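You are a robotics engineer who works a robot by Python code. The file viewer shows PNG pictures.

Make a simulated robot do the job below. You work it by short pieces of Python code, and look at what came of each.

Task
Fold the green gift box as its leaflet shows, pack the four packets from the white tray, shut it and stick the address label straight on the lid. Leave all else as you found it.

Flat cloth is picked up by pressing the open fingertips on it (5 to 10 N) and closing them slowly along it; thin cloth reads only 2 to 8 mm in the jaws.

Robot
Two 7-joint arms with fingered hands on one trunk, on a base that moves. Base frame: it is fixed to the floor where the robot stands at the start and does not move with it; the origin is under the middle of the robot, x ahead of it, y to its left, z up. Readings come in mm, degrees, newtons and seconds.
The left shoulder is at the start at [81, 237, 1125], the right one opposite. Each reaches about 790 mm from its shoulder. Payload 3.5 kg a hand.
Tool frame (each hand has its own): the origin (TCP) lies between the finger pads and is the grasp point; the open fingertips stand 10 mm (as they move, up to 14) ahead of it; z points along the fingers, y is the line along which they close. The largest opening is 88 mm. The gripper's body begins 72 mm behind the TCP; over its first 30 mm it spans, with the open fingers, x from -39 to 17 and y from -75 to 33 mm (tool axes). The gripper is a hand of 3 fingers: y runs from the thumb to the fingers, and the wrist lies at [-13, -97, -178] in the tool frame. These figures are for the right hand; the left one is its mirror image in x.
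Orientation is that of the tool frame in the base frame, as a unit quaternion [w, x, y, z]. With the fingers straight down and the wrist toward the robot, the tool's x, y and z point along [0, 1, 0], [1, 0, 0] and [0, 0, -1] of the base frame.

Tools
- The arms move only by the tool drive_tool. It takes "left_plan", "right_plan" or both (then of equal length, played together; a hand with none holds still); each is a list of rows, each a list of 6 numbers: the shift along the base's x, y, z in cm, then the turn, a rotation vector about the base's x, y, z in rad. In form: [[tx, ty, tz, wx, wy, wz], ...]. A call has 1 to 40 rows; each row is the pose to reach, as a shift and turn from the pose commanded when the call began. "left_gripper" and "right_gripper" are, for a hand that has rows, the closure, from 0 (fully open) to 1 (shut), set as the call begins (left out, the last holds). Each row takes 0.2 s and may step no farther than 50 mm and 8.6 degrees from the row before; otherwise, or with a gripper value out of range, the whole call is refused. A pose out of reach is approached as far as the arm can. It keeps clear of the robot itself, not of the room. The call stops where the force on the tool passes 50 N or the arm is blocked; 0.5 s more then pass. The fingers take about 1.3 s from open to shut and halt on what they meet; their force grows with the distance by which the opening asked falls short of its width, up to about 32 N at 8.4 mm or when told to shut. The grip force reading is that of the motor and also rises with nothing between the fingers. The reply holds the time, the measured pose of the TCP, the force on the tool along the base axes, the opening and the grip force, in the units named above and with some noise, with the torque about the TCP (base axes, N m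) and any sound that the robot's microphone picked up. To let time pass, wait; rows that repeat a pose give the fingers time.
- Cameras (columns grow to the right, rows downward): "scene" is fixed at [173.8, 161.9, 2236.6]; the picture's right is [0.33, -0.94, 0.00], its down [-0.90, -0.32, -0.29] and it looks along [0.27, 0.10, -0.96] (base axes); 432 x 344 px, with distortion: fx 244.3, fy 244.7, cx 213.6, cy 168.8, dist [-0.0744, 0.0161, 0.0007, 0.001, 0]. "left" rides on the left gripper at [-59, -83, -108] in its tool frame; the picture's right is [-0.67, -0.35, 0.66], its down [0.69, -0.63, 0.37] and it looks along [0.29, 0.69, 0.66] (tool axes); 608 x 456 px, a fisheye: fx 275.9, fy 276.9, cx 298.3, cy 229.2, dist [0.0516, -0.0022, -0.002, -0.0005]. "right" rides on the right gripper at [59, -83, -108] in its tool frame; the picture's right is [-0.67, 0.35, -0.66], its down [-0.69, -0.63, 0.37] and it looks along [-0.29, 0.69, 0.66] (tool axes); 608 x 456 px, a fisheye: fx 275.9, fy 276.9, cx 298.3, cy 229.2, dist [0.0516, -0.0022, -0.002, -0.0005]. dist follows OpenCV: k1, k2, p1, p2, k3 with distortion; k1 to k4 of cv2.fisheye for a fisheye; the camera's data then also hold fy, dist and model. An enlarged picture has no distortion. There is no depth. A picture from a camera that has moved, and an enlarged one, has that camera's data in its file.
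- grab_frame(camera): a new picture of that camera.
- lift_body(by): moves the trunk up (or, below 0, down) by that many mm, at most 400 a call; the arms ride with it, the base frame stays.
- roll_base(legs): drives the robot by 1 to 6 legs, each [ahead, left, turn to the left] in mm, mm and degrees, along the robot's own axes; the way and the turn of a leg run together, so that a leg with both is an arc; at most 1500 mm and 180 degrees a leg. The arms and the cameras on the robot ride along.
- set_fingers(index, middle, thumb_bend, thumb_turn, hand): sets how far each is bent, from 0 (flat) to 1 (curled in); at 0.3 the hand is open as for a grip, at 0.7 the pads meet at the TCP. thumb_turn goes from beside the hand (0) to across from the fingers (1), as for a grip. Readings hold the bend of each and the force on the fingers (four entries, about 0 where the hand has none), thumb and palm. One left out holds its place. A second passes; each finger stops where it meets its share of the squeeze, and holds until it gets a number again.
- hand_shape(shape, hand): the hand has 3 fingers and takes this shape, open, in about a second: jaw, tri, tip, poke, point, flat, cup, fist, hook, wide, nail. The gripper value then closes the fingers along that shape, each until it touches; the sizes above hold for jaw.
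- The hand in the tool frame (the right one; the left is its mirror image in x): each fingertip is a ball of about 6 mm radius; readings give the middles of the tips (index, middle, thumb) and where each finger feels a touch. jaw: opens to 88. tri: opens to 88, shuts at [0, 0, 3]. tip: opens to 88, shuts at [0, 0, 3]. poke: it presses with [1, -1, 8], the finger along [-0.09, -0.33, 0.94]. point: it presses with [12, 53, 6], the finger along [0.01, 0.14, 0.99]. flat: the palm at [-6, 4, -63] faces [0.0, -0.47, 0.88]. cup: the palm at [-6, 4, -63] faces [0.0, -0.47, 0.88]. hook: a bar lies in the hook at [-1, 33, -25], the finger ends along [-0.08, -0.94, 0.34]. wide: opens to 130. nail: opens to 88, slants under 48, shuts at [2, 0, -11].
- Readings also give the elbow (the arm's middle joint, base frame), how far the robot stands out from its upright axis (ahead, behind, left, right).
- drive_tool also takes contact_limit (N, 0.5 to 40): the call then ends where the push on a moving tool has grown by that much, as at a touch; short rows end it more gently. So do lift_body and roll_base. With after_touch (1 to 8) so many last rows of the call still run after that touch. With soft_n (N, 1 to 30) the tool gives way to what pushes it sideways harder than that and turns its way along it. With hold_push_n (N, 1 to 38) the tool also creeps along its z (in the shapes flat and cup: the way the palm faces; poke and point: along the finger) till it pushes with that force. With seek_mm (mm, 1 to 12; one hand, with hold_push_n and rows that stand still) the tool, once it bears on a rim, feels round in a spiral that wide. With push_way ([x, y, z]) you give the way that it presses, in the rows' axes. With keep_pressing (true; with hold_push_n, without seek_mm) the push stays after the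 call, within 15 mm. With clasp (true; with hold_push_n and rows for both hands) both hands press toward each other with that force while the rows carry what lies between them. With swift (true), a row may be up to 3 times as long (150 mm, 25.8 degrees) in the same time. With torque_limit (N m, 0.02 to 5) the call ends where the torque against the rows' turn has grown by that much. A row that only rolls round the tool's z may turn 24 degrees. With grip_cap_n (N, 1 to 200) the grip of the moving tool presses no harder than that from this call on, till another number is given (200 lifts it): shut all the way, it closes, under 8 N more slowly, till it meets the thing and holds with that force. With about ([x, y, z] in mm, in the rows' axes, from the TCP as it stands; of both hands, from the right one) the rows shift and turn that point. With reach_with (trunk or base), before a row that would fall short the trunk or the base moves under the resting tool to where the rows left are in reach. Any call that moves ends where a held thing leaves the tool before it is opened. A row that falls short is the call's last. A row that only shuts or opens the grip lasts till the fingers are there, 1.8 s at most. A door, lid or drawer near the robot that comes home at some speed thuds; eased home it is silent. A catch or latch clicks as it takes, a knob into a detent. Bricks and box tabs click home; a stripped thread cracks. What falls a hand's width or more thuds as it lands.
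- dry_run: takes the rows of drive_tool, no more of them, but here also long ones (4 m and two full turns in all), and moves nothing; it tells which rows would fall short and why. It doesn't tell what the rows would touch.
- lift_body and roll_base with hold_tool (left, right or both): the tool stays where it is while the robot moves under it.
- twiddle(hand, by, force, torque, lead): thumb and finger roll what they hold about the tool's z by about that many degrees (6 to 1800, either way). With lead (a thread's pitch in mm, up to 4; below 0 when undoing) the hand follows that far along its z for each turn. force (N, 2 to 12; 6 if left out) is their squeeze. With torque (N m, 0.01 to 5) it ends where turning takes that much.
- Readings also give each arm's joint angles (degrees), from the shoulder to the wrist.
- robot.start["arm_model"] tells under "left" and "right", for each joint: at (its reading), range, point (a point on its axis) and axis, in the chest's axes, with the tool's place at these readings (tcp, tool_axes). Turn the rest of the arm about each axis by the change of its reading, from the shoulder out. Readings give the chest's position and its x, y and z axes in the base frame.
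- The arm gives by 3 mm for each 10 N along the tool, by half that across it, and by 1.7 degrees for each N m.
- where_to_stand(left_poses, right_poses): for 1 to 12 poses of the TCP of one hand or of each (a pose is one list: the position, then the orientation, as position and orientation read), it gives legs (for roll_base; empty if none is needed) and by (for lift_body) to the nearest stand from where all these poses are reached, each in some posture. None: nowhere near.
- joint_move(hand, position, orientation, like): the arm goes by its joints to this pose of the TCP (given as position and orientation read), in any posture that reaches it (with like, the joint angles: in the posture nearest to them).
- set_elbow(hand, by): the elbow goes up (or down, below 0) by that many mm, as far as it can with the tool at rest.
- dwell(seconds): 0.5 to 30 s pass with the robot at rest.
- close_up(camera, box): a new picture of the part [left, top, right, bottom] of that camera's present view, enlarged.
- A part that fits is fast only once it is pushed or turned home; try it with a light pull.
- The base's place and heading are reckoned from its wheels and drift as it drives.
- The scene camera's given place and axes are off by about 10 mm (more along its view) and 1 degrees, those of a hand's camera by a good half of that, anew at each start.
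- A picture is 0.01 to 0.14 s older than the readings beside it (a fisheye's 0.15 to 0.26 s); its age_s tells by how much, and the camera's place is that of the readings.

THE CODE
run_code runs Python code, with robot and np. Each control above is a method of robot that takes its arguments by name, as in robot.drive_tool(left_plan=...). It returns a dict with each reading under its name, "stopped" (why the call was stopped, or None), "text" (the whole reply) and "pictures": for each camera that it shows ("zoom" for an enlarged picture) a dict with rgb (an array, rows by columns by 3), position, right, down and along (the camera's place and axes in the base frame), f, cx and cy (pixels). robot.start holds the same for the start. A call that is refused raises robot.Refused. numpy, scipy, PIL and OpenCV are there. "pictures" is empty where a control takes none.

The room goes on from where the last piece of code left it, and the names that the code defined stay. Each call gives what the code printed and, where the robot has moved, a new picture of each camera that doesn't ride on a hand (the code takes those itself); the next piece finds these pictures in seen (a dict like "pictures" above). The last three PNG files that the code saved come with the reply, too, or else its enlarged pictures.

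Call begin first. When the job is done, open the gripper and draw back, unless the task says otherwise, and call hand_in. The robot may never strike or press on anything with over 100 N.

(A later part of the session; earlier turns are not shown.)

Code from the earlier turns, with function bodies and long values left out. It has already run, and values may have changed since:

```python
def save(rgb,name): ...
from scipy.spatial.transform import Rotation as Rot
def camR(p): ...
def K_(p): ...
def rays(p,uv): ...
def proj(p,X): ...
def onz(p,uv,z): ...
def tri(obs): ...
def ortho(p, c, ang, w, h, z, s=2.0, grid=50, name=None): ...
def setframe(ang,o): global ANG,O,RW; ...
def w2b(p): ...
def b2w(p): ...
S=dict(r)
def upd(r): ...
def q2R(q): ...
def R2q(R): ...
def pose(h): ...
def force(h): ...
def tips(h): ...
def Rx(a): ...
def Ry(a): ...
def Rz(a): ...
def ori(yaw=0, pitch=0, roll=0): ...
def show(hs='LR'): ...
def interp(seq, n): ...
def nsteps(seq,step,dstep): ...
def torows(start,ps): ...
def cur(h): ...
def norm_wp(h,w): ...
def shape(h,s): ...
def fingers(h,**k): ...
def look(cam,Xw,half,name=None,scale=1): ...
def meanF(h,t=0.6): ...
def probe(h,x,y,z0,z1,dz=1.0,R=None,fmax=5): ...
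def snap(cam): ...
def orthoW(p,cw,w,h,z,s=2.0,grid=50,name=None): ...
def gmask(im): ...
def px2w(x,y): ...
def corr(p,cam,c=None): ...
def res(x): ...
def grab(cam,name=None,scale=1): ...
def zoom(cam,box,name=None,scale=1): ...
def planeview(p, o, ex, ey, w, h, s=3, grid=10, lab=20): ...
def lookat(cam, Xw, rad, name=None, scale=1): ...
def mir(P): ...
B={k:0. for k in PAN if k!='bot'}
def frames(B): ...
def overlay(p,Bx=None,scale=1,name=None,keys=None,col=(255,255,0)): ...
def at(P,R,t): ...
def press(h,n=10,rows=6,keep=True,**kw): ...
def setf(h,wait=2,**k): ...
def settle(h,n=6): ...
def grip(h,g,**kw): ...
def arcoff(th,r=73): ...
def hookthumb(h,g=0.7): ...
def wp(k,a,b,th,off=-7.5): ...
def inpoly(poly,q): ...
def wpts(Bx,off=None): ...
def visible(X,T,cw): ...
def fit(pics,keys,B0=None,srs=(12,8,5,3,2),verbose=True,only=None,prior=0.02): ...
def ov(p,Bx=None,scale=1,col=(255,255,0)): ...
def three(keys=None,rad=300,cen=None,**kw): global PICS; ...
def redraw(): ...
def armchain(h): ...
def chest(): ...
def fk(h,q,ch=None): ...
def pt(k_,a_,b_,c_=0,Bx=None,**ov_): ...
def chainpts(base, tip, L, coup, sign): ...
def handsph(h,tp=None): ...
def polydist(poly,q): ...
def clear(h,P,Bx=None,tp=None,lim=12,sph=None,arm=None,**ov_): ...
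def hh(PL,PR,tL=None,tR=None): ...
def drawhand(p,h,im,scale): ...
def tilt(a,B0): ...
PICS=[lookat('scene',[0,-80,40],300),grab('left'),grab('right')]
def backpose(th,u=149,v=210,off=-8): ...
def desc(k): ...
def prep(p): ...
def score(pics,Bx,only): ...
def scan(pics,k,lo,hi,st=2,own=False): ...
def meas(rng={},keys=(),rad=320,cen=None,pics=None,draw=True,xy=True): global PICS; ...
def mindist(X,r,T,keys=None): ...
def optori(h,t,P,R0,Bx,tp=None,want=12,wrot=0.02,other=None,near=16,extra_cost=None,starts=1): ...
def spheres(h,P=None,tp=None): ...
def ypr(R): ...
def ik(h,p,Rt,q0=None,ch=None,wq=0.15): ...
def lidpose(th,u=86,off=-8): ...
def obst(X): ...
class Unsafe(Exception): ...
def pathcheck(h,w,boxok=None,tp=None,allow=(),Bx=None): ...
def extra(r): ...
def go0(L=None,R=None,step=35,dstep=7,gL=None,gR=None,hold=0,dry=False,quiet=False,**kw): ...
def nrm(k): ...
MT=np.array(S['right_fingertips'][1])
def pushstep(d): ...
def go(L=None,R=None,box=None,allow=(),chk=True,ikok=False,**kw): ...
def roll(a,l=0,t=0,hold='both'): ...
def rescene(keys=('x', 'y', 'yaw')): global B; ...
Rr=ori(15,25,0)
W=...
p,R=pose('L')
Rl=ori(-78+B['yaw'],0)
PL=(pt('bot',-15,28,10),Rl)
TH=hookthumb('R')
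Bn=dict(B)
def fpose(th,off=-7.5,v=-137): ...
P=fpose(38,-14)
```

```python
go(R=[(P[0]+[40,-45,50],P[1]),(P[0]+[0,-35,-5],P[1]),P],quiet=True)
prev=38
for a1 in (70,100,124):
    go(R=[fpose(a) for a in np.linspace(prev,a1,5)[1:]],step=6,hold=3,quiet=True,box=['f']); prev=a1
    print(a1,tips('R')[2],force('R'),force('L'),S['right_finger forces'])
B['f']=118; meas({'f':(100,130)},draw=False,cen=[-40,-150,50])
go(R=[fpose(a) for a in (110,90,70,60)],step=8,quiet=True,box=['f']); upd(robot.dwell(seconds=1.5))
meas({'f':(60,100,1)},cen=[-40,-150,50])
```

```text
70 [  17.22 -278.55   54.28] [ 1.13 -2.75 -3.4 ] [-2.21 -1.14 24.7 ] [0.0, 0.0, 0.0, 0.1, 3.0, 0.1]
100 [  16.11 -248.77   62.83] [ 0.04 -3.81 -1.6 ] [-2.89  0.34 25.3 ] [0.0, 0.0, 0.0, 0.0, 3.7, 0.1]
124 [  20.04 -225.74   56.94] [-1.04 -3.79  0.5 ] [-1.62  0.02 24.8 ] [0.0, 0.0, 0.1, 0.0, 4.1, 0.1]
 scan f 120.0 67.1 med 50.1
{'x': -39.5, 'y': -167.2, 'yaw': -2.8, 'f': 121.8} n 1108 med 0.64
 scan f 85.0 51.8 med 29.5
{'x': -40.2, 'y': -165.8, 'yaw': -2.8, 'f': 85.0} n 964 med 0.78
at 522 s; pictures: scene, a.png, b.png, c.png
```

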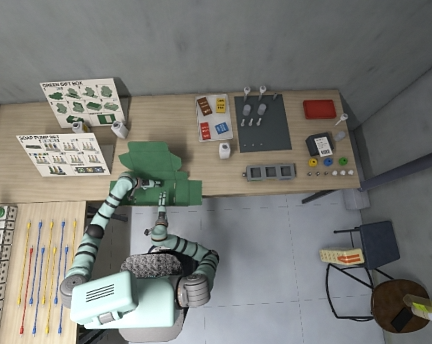

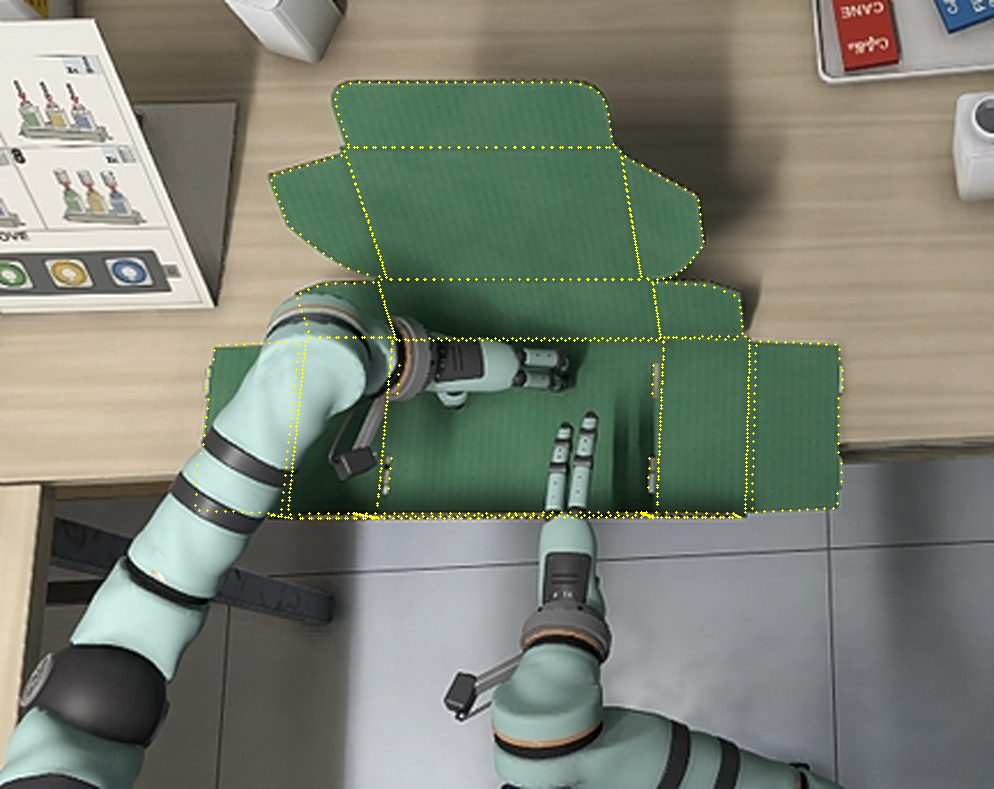

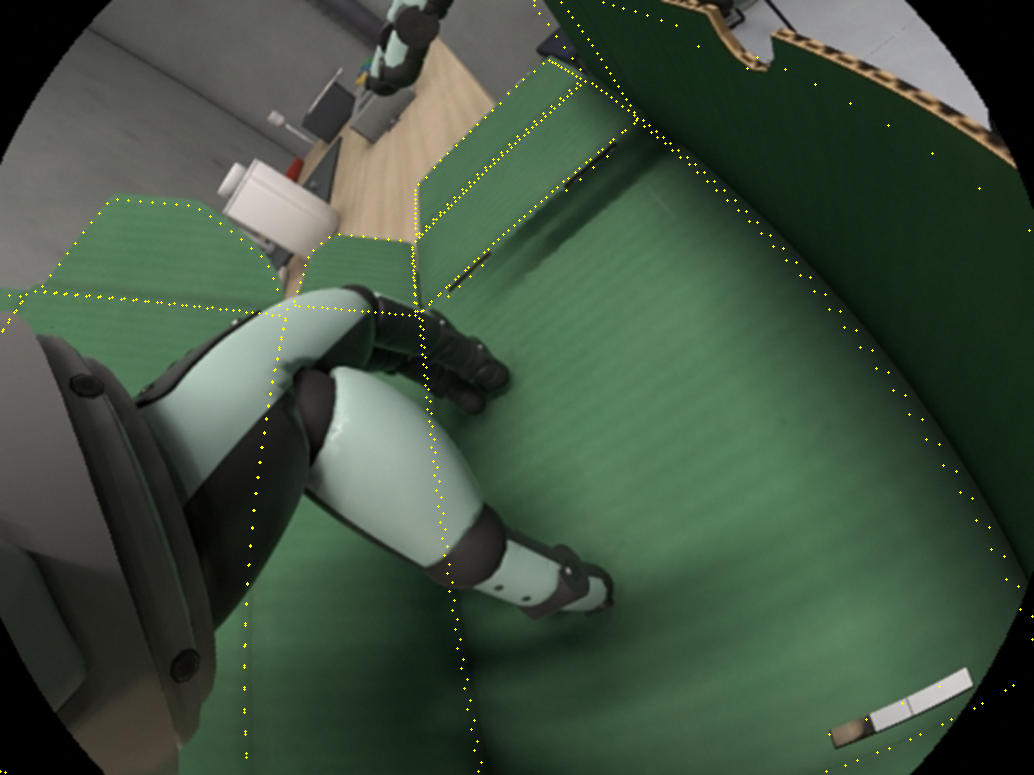

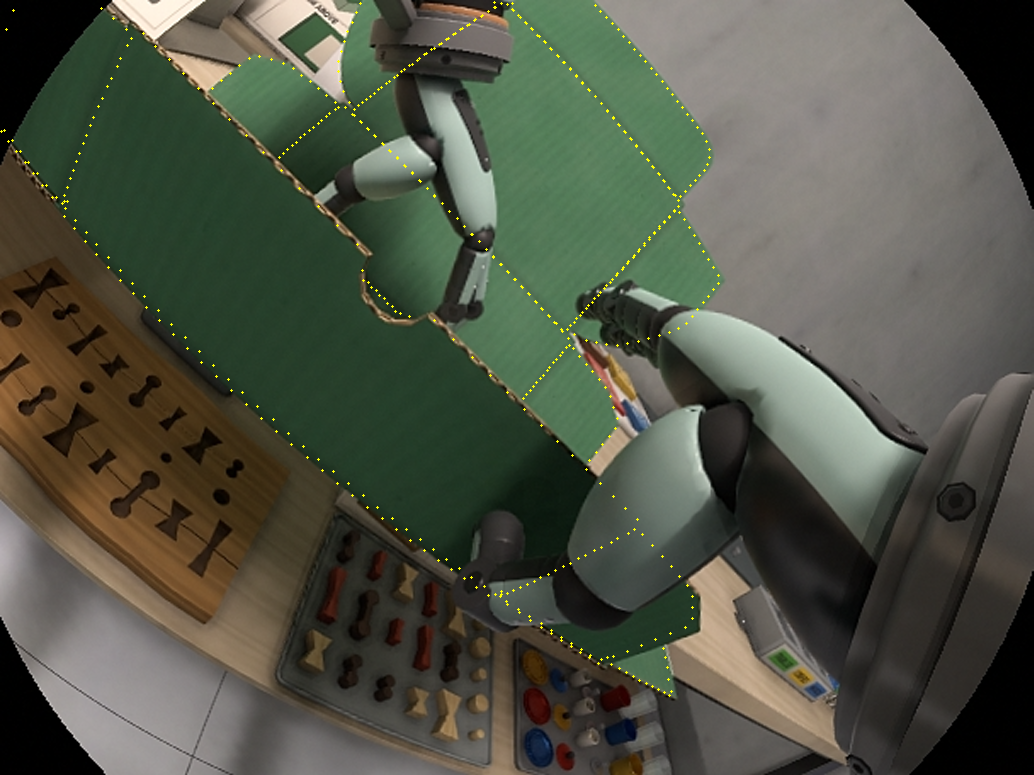

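```python
go(R=[fpose(a) for a in (80,95,110,120,127)],step=6,hold=4,quiet=True,box=['f'])
go(R=[fpose(a) for a in (110,90,70,60)],step=8,quiet=True,box=['f'])
P=fpose(60); go(R=[(P[0]+[20,-15,40],P[1]),(P[0]+[150,30,110],ori(30,15))],quiet=True,box=['f'])
p,R=pose('L'); go(L=[(p+[0,0,110],R),([-220,-190,130],ori(-35,5))],box=['bot'],gL=0.3,quiet=True)
roll(90)
shape('R','jaw'); grip('R',0.0); setf('R',index=0,middle=0); IT=np.array(S['right_fingertips'][0])
meas({'f':(75,100,1),'b':(50,70)},['lid','lR'],cen=[-40,-110,60],draw=False); rescene(['b','lid','f']); meas({},['f','b','lid','lR'],cen=[-40,-110,60])
Bn=dict(B)
def lidpose(th,u=88,off=-8,dy=0,v=205):
    o=[np.interp(th,[58,90,130],v_) for v_ in ([68,77,78],[31,31,27],[50,52,42])]
    return at(pt('lid',u,v,off,Bx=Bn,b=th),Rz(dy+Bn['yaw'])@ori(*o),IT)
th0=B['b']
APP=[lidpose(th0,205,25,-28),lidpose(th0,192,-12,-25),lidpose(th0,140,-14,-16),lidpose(th0,88,-14,0)]
q=None
for P in APP:
    q,e,er,J=ik('R',*P,q); print(round(e),J[5].round(0),clear('R',P,arm=J,lim=25))
```

```text
> cut short: leg 1
base [ -40. -621. -850.] 22.3
R tips [[5.1, 49.9, 2.5], [-9.3, 49.8, 2.6], [-0.1, -49.9, 0.8]] [0.3, 0.3, 0.34, 0.97] 81.2
[[9.4, 80.5, -21.1], [-8.8, 89.8, -17.3], [-0.8, -51.2, 0.5]] [0.0, 0.0, 0.31, 1.0]
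 scan f 87.0 86.9 med 66.8
 scan b 60.0 97.5 med 36.5
{'x': -39.4, 'y': -167.3, 'yaw': -2.6, 'f': 90.8, 'b': 59.5, 'lid': 4.4, 'lR': 20.9} n 1473 med 0.69
{'x': -38.3, 'y': -167.8, 'yaw': -2.6, 'b': 60.4, 'lid': 3.4, 'f': 91.4} n 895 med 0.58
{'x': -40.4, 'y': -166.4, 'yaw': -2.6} n 581 med 0.73
scene shift [ 2.04 -1.42  0.  ] -0.01345610877805159
{'x': -38.4, 'y': -168.0, 'yaw': -2.6, 'f': 91.9, 'b': 59.7, 'lid': 4.2, 'lR': 21.3} n 1455 med 0.64
0 [ 352. -217.  136.] {}
0 [ 348. -174.  120.] {}
0 [ 317. -138.  119.] {'lR:ixT': 18, 'lR:ix': 19}
0 [288. -74. 119.] {'lid:ix': 5, 'lR:ix': 5, 'lid:ixT': 6, 'lR:ixT': 7, 'lR:palm': 8, 'lid:mid': 19, 'lR:mid': 19, 'eBR:thb': 21, 'eBR:th': 22, 'lid:midT': 22, 'lR:midT': 23, 'eBR:thT': 25}
at 541 s; pictures: scene, a.png, b.png, c.png
```

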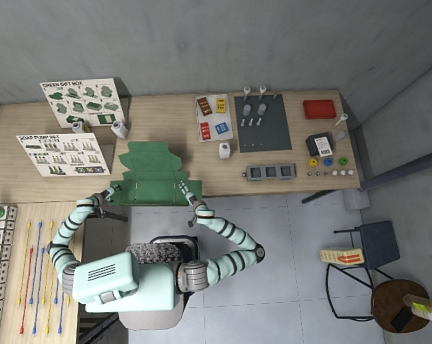

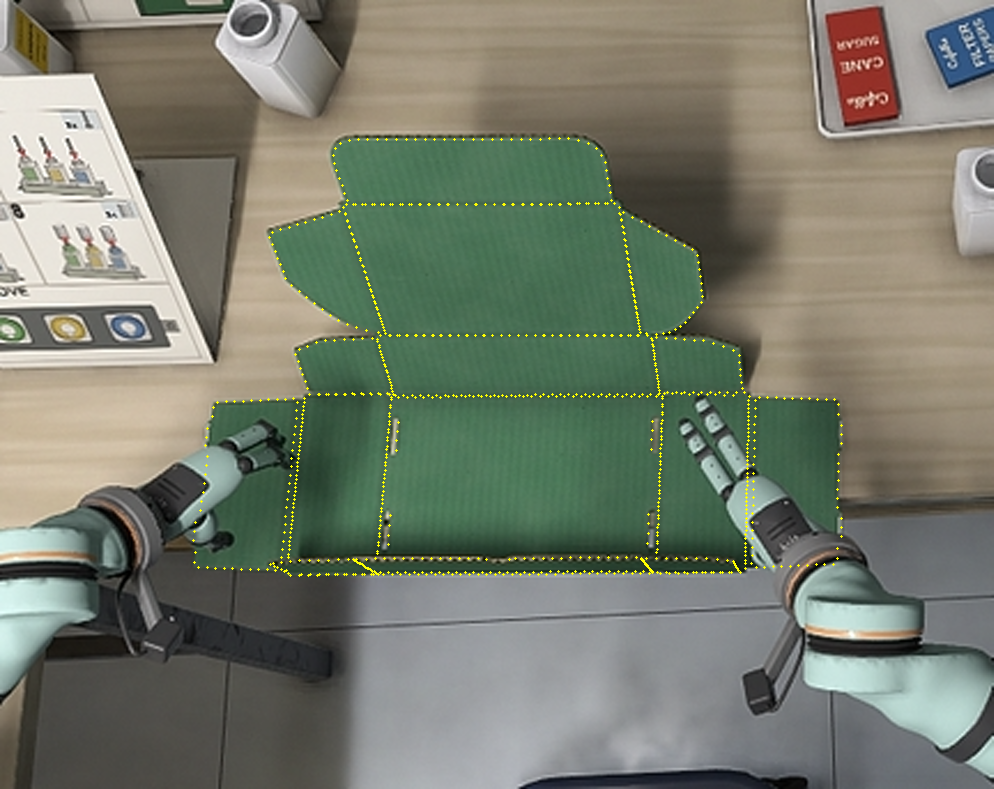

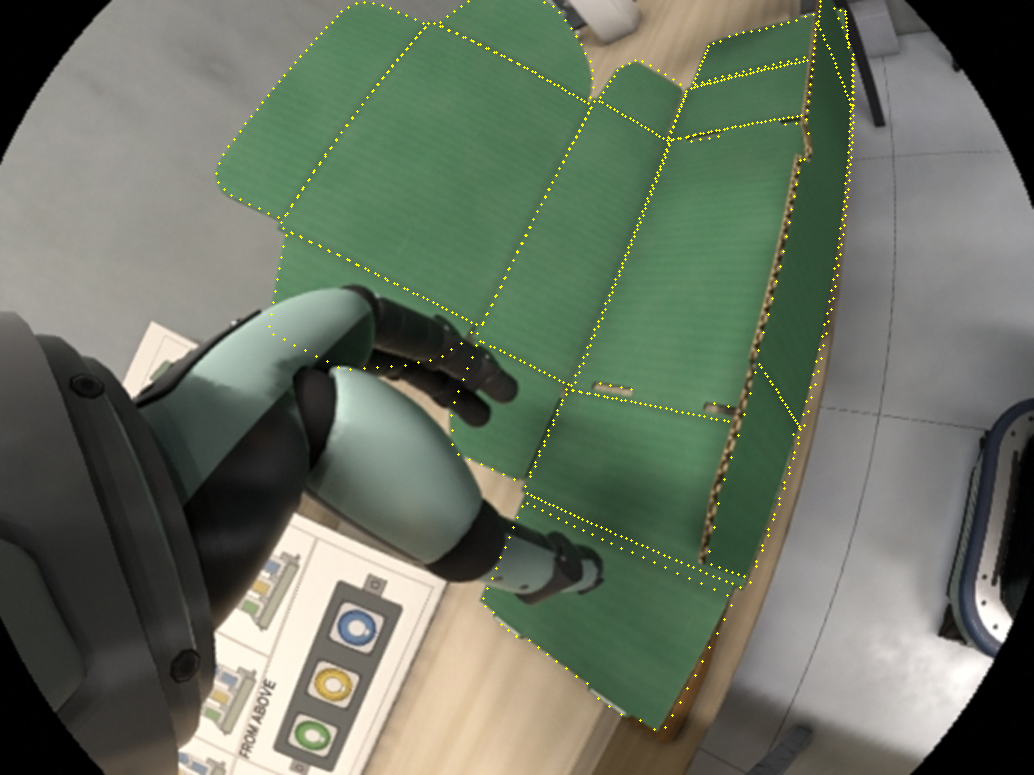

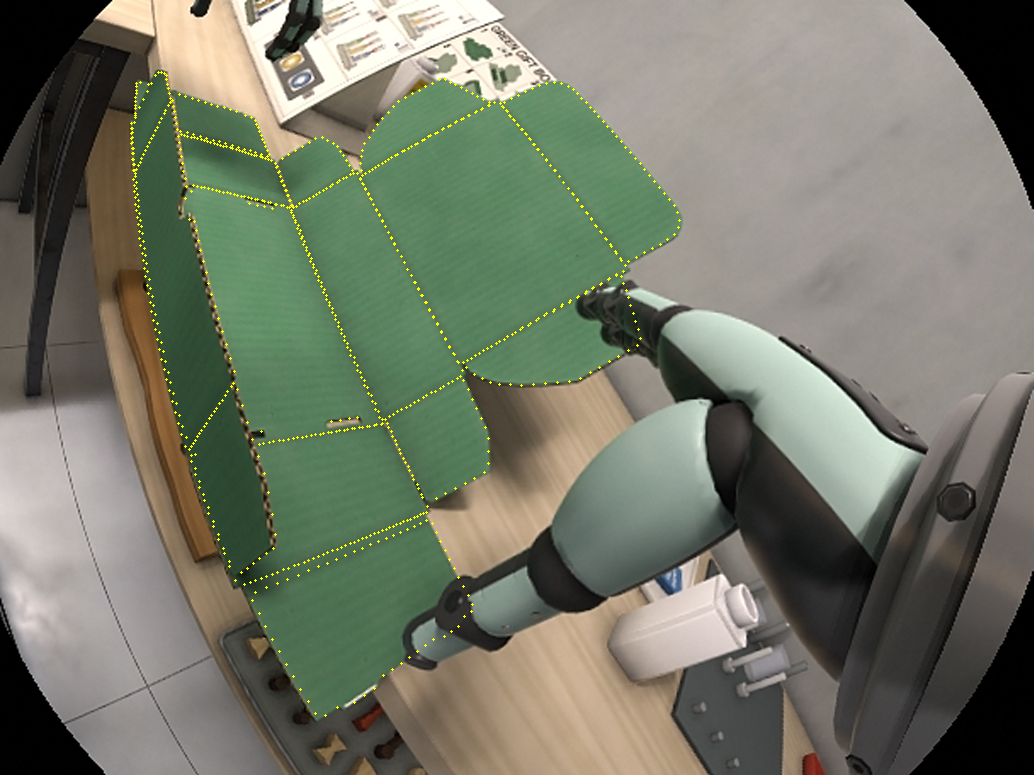

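```python
Rl=Ry(-10)@ori(-12,0,0); PLh=(pt('iL',-228,22,10),Rl)
go(L=[(PLh[0]+[0,0,50],Rl),(PLh[0]+[0,0,5],Rl)],step=20,quiet=True,box=['iL']); press('L',26,8,push_way=[0,0,-1])
go(R=APP,step=20,quiet=True)
def backpush(a1,ret=75):
    go(R=[lidpose(a) for a in np.linspace(65,a1,7)],step=10,dstep=4,hold=4,quiet=True,box=['lid','lR','eBR','b']); print(force('R'),S['right_finger forces'])
    B.update(b=a1-4,lid=8); meas({'b':(a1-16,a1+6),'lid':(0,20)},cen=[-40,-130,100],draw=False)
    go(R=[lidpose(a) for a in np.linspace(a1,ret,6)[1:]],step=10,dstep=4,quiet=True,box=['lid','lR','eBR','b']); upd(robot.dwell(seconds=2))
    meas({'b':(70,105,1),'lid':(0,20)},['lR'],cen=[-40,-130,100])
backpush(117,72)
```

```text
L p [-262.8 -138.3   13.3] y [0.2  0.98 0.04] z [ 0.17  0.   -0.99] F [-0.8 -0.2 25. ] w 62.4 gf 0.1 ff [0.0, 10.4, 0.0, 0.0, 14.4, 0.0] el [-451. -484.  118.] q [ 18  38 -15 108  60 -80  44]
[-1.08  0.02  1.8 ] [1.3, 0.0, 0.1, 0.1, 0.0, 0.0]
 scan b 117.0 86.6 med 64.1
 scan lid 6.0 52.1 med 29.7
{'x': -38.6, 'y': -168.4, 'yaw': -2.8, 'b': 116.2, 'lid': 8.5} n 1118 med 0.85
 scan b 81.0 75.7 med 25.7
 scan lid 8.0 51.4 med 19.0
{'x': -38.0, 'y': -168.3, 'yaw': -2.7, 'b': 79.1, 'lid': 9.9, 'lR': 22.6} n 1258 med 0.53
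at 558 s; pictures: scene, a.png, b.png, c.png
```

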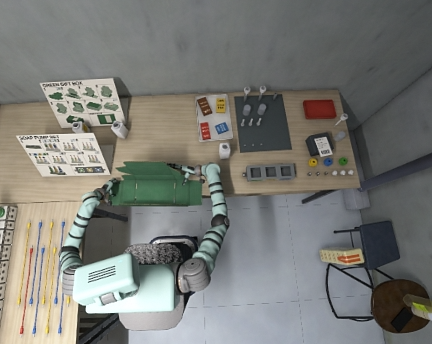

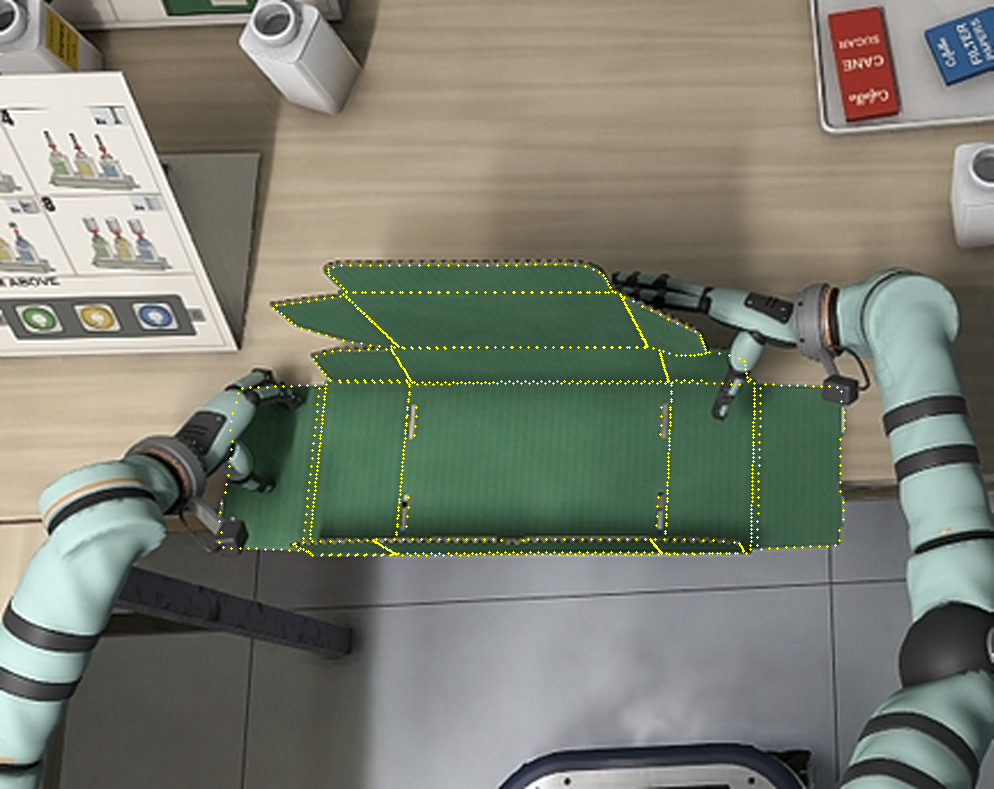

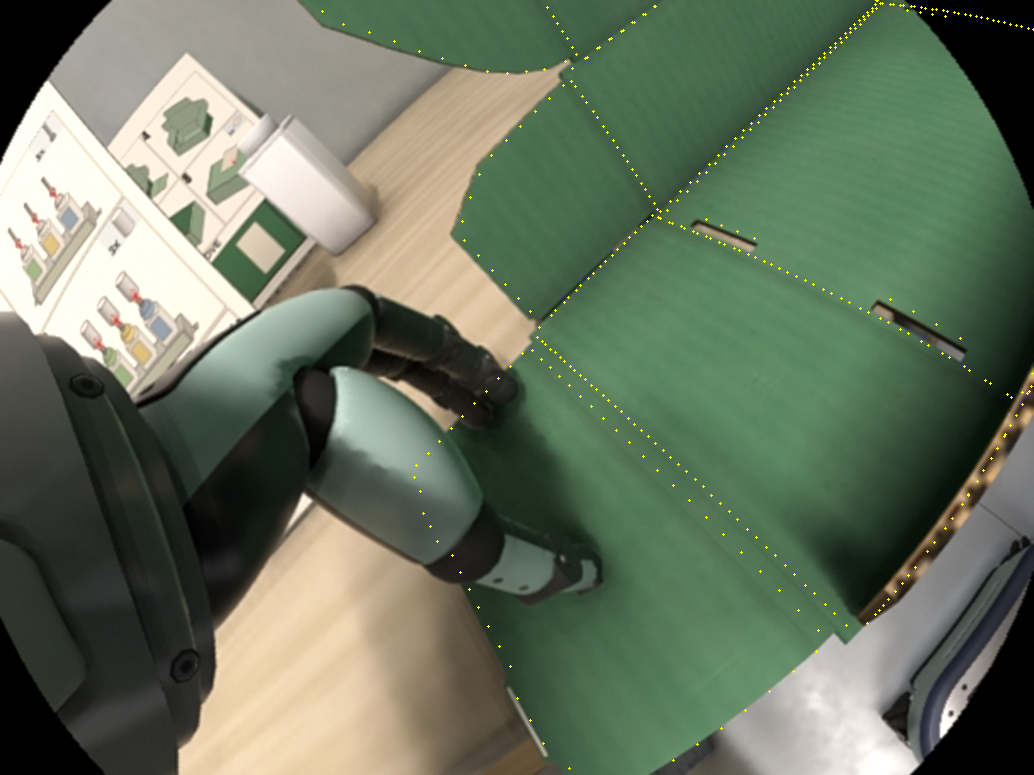

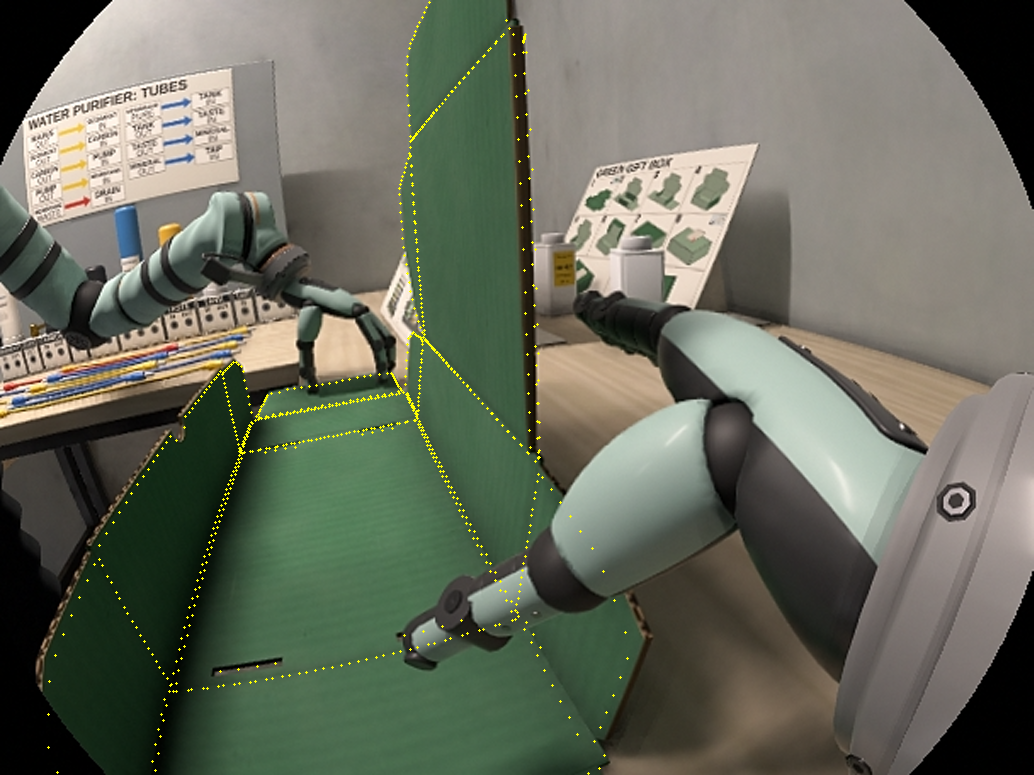

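```python
backpush(123,76)
go(R=[lidpose(76,140,-10,-14),lidpose(76,195,-10,-25),lidpose(76,215,25,-28)],step=20,quiet=True,box=['lid','lR'])
go(R=([230,-170,130],ori(55,5)),quiet=True)
meas({'b':(75,100,1),'lid':(0,20),'f':(80,100,1)},['lR'],cen=[-40,-130,100])
```

```text
[0.48 0.88 2.3 ] [0.9, 0.4, 0.0, 0.0, 0.0, 0.0]
 scan b 119.0 96.4 med 64.5
 scan lid 8.0 51.0 med 29.5
{'x': -38.7, 'y': -168.3, 'yaw': -2.7, 'b': 116.5, 'lid': 12.3} n 1274 med 0.74
 scan b 82.0 64.2 med 26.5
 scan lid 14.0 35.2 med 19.4
{'x': -38.0, 'y': -168.7, 'yaw': -2.7, 'b': 83.3, 'lid': 10.4, 'lR': 22.2} n 1204 med 0.56
 scan b 84.0 88.4 med 42.5
 scan lid 10.0 45.2 med 22.7
 scan f 93.0 50.3 med 36.9
{'x': -38.4, 'y': -168.6, 'yaw': -2.7, 'b': 83.6, 'lid': 10.0, 'f': 93.5, 'lR': 23.7} n 1281 med 0.51
at 572 s; pictures: scene, a.png, b.png, c.png
```

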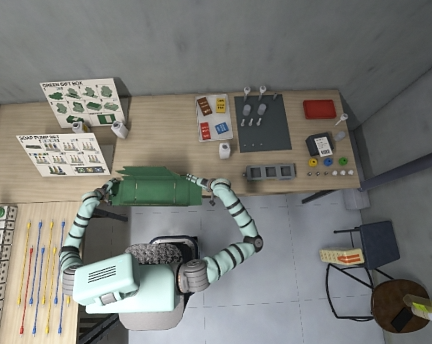

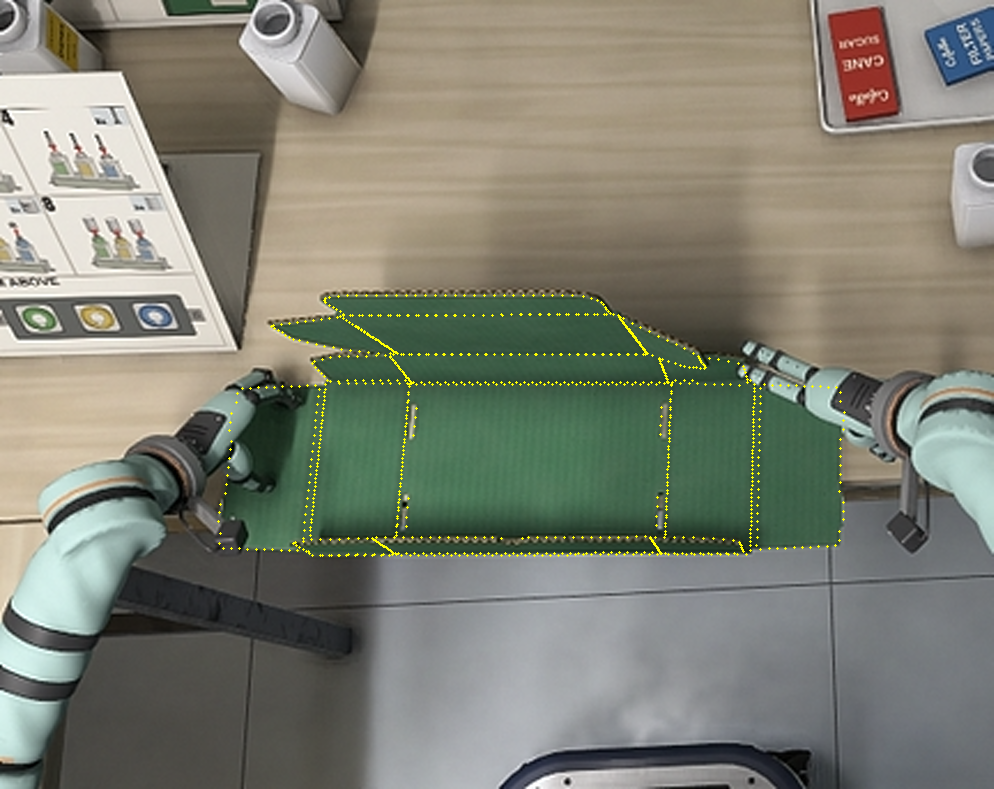

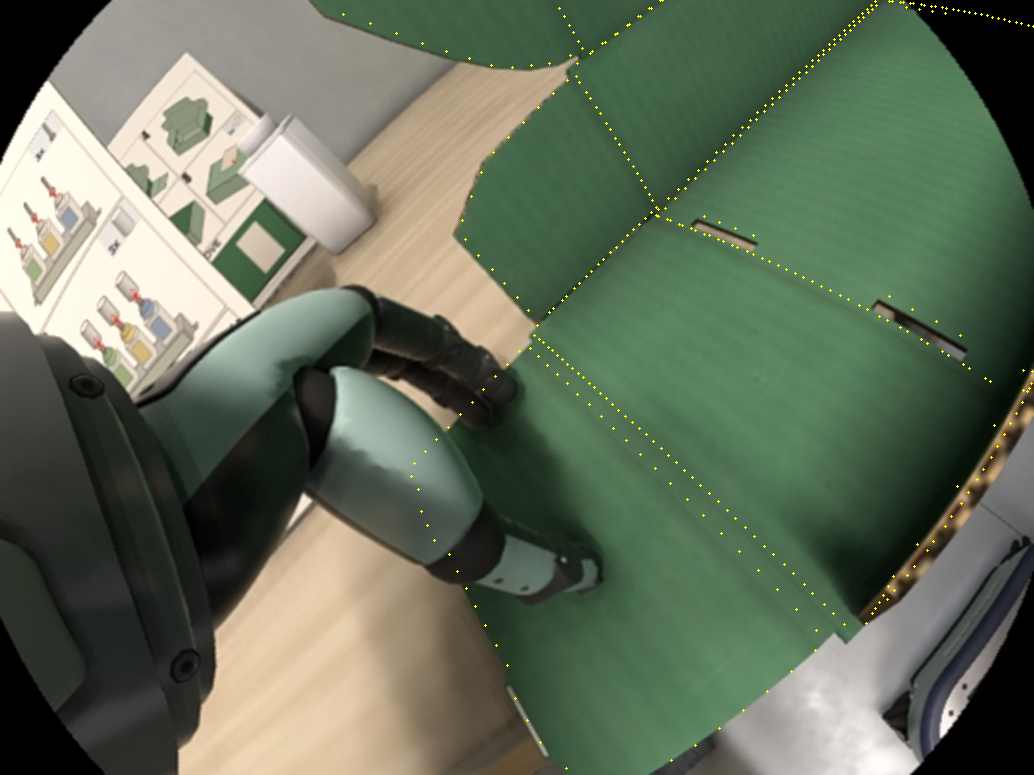

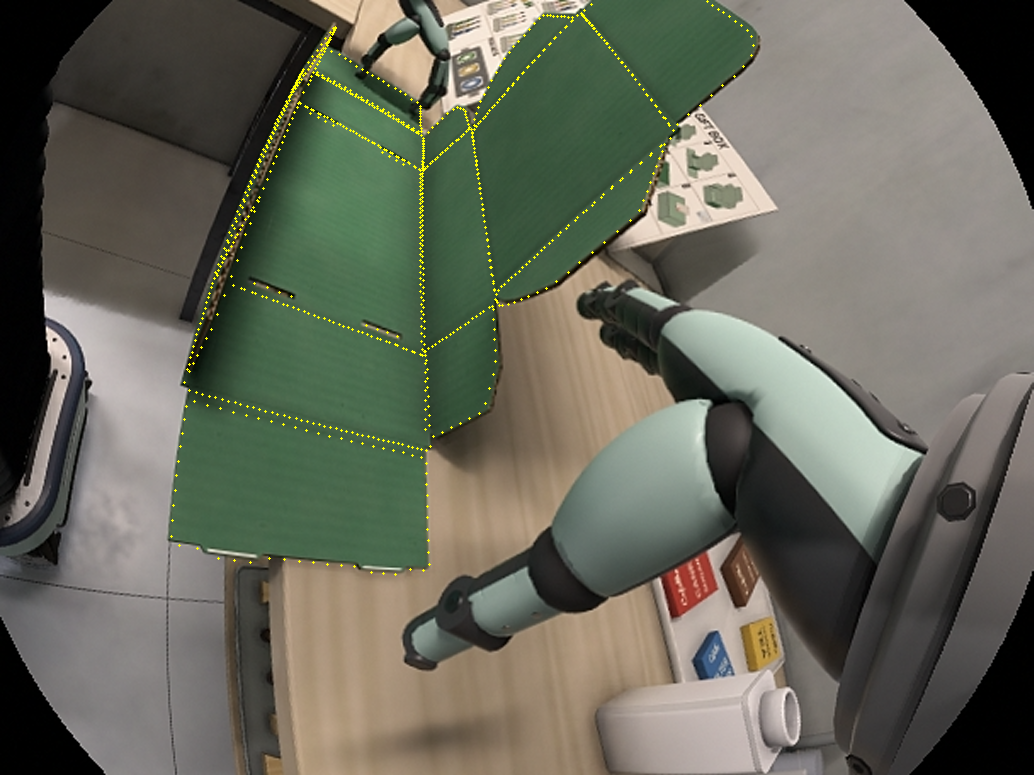

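```python
setf('R',index=0.1,middle=0.92)
IT=np.array(S['right_fingertips'][0])
def plan(h,t,pts,R0,wrot=0.03,want=12,oth=True,verbose=True,lim=8,**kw):
    out=[];q=None; other=spheres('L' if h=='R' else 'R') if oth else None
    for i,(P,Bx) in enumerate(pts):
        Ps,c_=optori(h,t,P,R0,Bx,wrot=wrot*(0.4 if i==0 else 1),want=want,other=other,**kw); R0=Ps[1]; q,e,er,J=ik(h,*Ps,q); out.append(Ps)
        if verbose: print(i,ypr(R0),round(c_),q.round(0),round(e),clear(h,Ps,Bx=Bx,arm=J,lim=lim))
    return out
def earpts(k,angs,z=50,r=58,off=-7.5,Bx=None):
    sx=1 if k[-1]=='R' else -1; sy=1 if k[1]=='B' else -1; Bx=dict(B if Bx is None else Bx)
    return [(pt(k,sx*(114.5+r),sy*(76.5+z),off,Bx={**Bx,k:a}),{**Bx,k:a}) for a in angs]
PB=plan('R',IT,earpts('eBR',(0,20,45,70,95,115,135),z=45),ori(85,-10))
PF=plan('R',IT,earpts('eFR',(0,20,45,70,95,115,135),z=45,Bx={**B,'eBR':95}),ori(45,-10))
```

```text
[[8.7, 71.9, -11.1], [-7.6, -11.0, -37.2], [0.0, -49.4, -0.3]] [0.09, 0.92, 0.34, 0.97]
0 [ 81. -11.  12.] 3 [  57.   37.  -31.   54.  119. -115.  -24.] 0 {'eBR:ixT': 0, 'eBR:ix': 2}
1 [ 81. -11.  12.] 0 [  53.   40.  -31.   64.  120. -114.  -20.] 0 {'eBR:ixT': 0, 'eBR:ix': 2}
2 [ 81. -11.  12.] 0 [  50.   42.  -31.   73.  121. -113.  -15.] 0 {'eBR:ixT': 0, 'eBR:ix': 2}
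3 [ 81. -11.  12.] 0 [  48.   42.  -32.   79.  120. -112.  -10.] 0 {'eBR:ixT': 0, 'eBR:ix': 2}
4 [77. -2. 12.] 3 [  40.   41.  -26.   85.  116. -102.  -11.] 0 {'eBR:ixT': 0, 'eBR:ix': 4}
5 [72.  2.  8.] 2 [ 34.  39. -23.  93. 106. -94. -10.] 0 {'eBR:ixT': 0, 'eBR:ix': 4}
6 [67.  5.  5.] 1 [ 32.  36. -22.  96.  97. -88.  -8.] 0 {'eBR:ixT': 0, 'eBR:ix': 4}
0 [45. -8. -2.] 0 [ 10.  58. -21. 137.  78. -89.  34.] 0 {'eFR:ixT': 0, 'eFR:ix': 2}
1 [45. -8. -2.] 0 [ 13.  57. -22. 133.  79. -90.  32.] 0 {'eFR:ixT': 0, 'eFR:ix': 2}
2 [45. -8. -2.] 0 [ 18.  54. -24. 129.  79. -91.  32.] 0 {'eFR:ixT': 0, 'eFR:ix': 2}
3 [45. -8. -2.] 0 [ 22.  51. -27. 126.  78. -93.  34.] 0 {'eFR:ixT': 0, 'eFR:ix': 2}
4 [45. -7. -1.] 0 [ 25.  47. -29. 124.  77. -93.  35.] 0 {'eFR:ixT': 0, 'eFR:ix': 2}
5 [46. -5.  4.] 1 [ 25.  45. -29. 121.  79. -91.  33.] 0 {'eFR:ixT': 0, 'eFR:ix': 2}
6 [49. -5. 10.] 1 [ 26.  43. -30. 118.  86. -90.  30.] 0 {'eFR:ixT': 0, 'eFR:ix': 2}
at 575 s; pictures: scene
```

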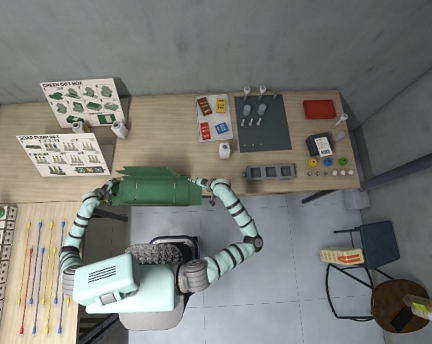

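```python
def pathR(Ps,angs):
    rs=Rot.from_matrix([p[1] for p in Ps]); from scipy.spatial.transform import Slerp
    sl=Slerp(angs,rs); return lambda a: sl([np.clip(a,angs[0],angs[-1])]).as_matrix()[0]
ANGS=(0,20,45,70,95,115,135)
def earpose(k,a,Rf,t,r=58,off=-7.5,z=45): return at(earpts(k,[a],z=z,r=r,off=off,Bx=Bn)[0][0],Rf(a),t)
Bn=dict(B); Rf=pathR(PB,ANGS)
A0=earpose('eBR',0,Rf,IT,r=100,off=-14); A1=earpose('eBR',0,Rf,IT,off=-14)
go(R=[(A0[0]+[10,-10,40],A0[1]),A0,A1],step=20,quiet=True)
go(R=[earpose('eBR',a,Rf,IT) for a in np.arange(0,133,11)],step=7,hold=4,box=['eBR'],quiet=True); print(force('R'),S['right_finger forces'])
B['eBR']=130; meas({'eBR':(110,145)},['b'],cen=[30,-140,50],rad=200,draw=False)
go(R=[earpose('eBR',a,Rf,IT) for a in (120,105,90,75,65)],step=8,box=['eBR'],quiet=True); upd(robot.dwell(seconds=1.5))
meas({'eBR':(70,115),'b':(75,95,1)},['lid'],cen=[30,-140,50],rad=200)
```

```text
[ 0.48 -0.42 -0.2 ] [0.0, 0.2, 0.0, 0.0, 0.0, 0.1]
 scan eBR 128.0 3.8 med 2.9
{'x': -38.3, 'y': -169.9, 'yaw': -2.9, 'eBR': 129.3, 'b': 83.8} n 1200 med 0.51
 scan eBR 72.0 8.4 med 3.7
 scan b 84.0 76.5 med 41.1
{'x': -37.9, 'y': -170.0, 'yaw': -3.0, 'eBR': 72.3, 'b': 83.9, 'lid': 9.5} n 1237 med 0.51
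at 589 s; pictures: scene, a.png, b.png, c.png
```

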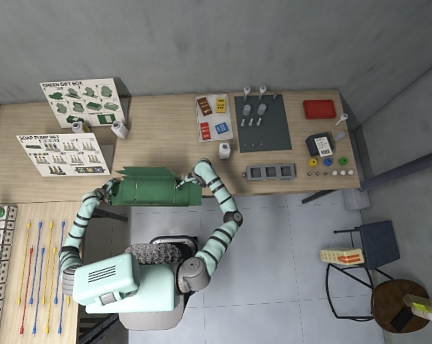

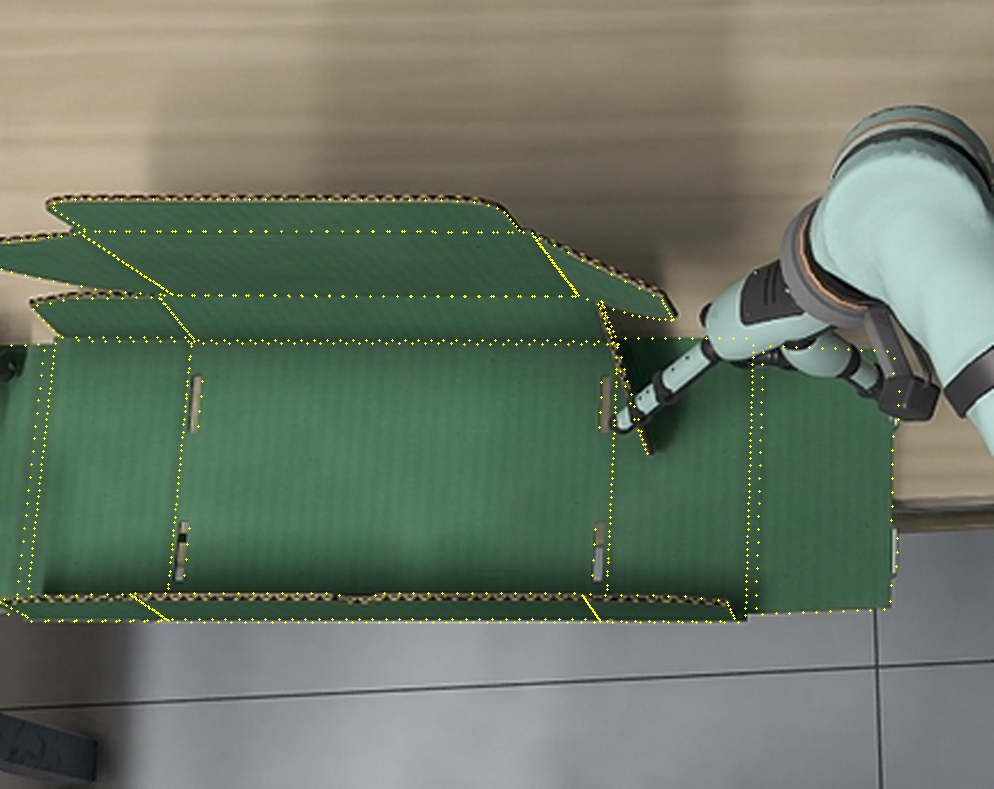

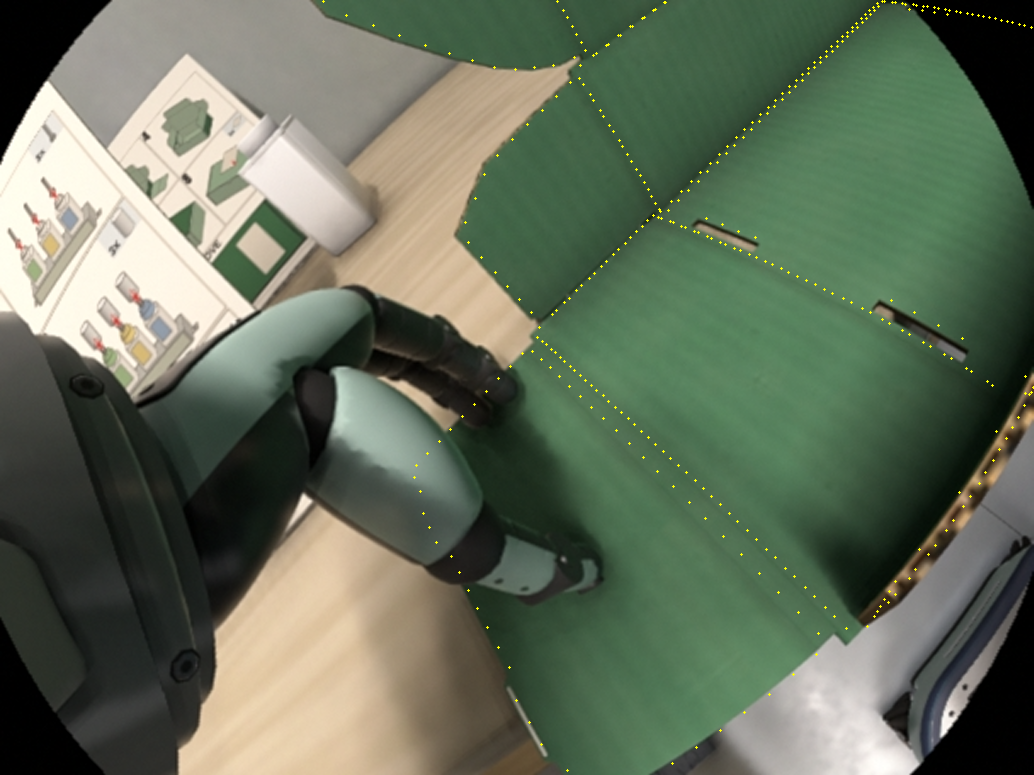

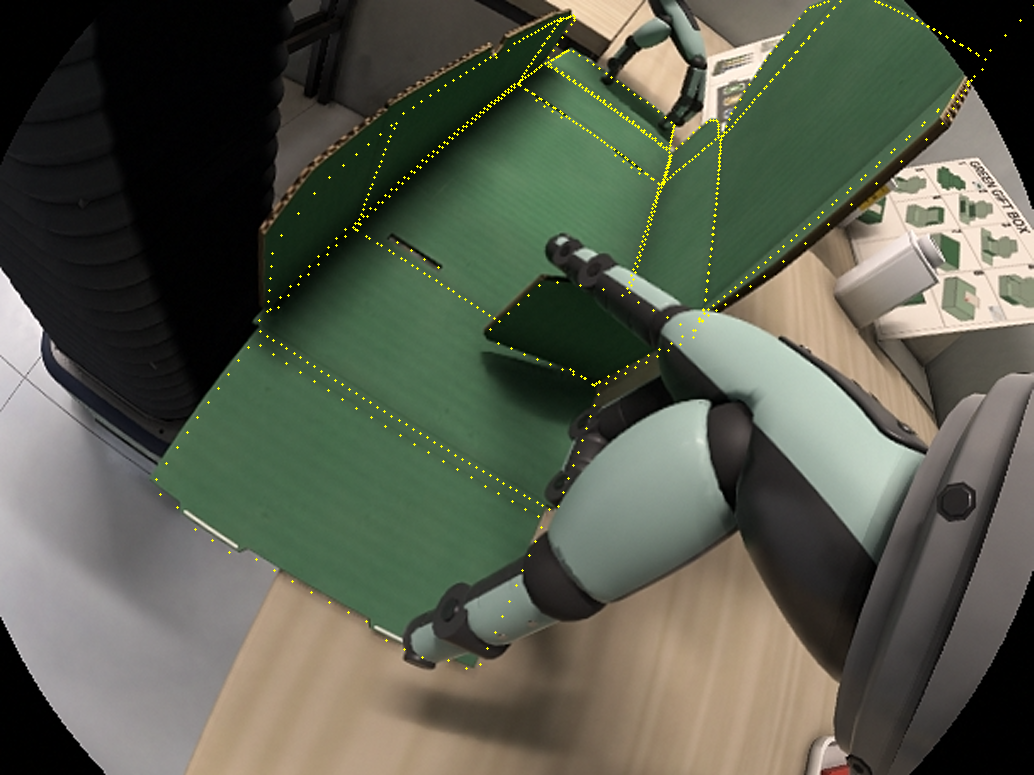

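```python
print(S['right_fingertips'],S['right_bend'],IT,tips('R')[0],pt('eBR',172.5,121.5,0),pose('R')[0],earpose('eBR',65,Rf,IT)[0])
z=lookat('right',tips('R')[0],70,'a.png',1.5)
```

```text
[[35.0, 80.1, -27.2], [-7.6, -11.0, -37.2], [0.0, -49.4, -0.3]] [0.0, 0.92, 0.34, 0.97] [  8.7  71.9 -11.1] [  92.62 -164.3    73.41] [  95.4  -150.61   52.09] [ 180.7  -147.22   55.2 ] [ 182.02 -145.92   53.22]
at 589 s; pictures: a.png
```

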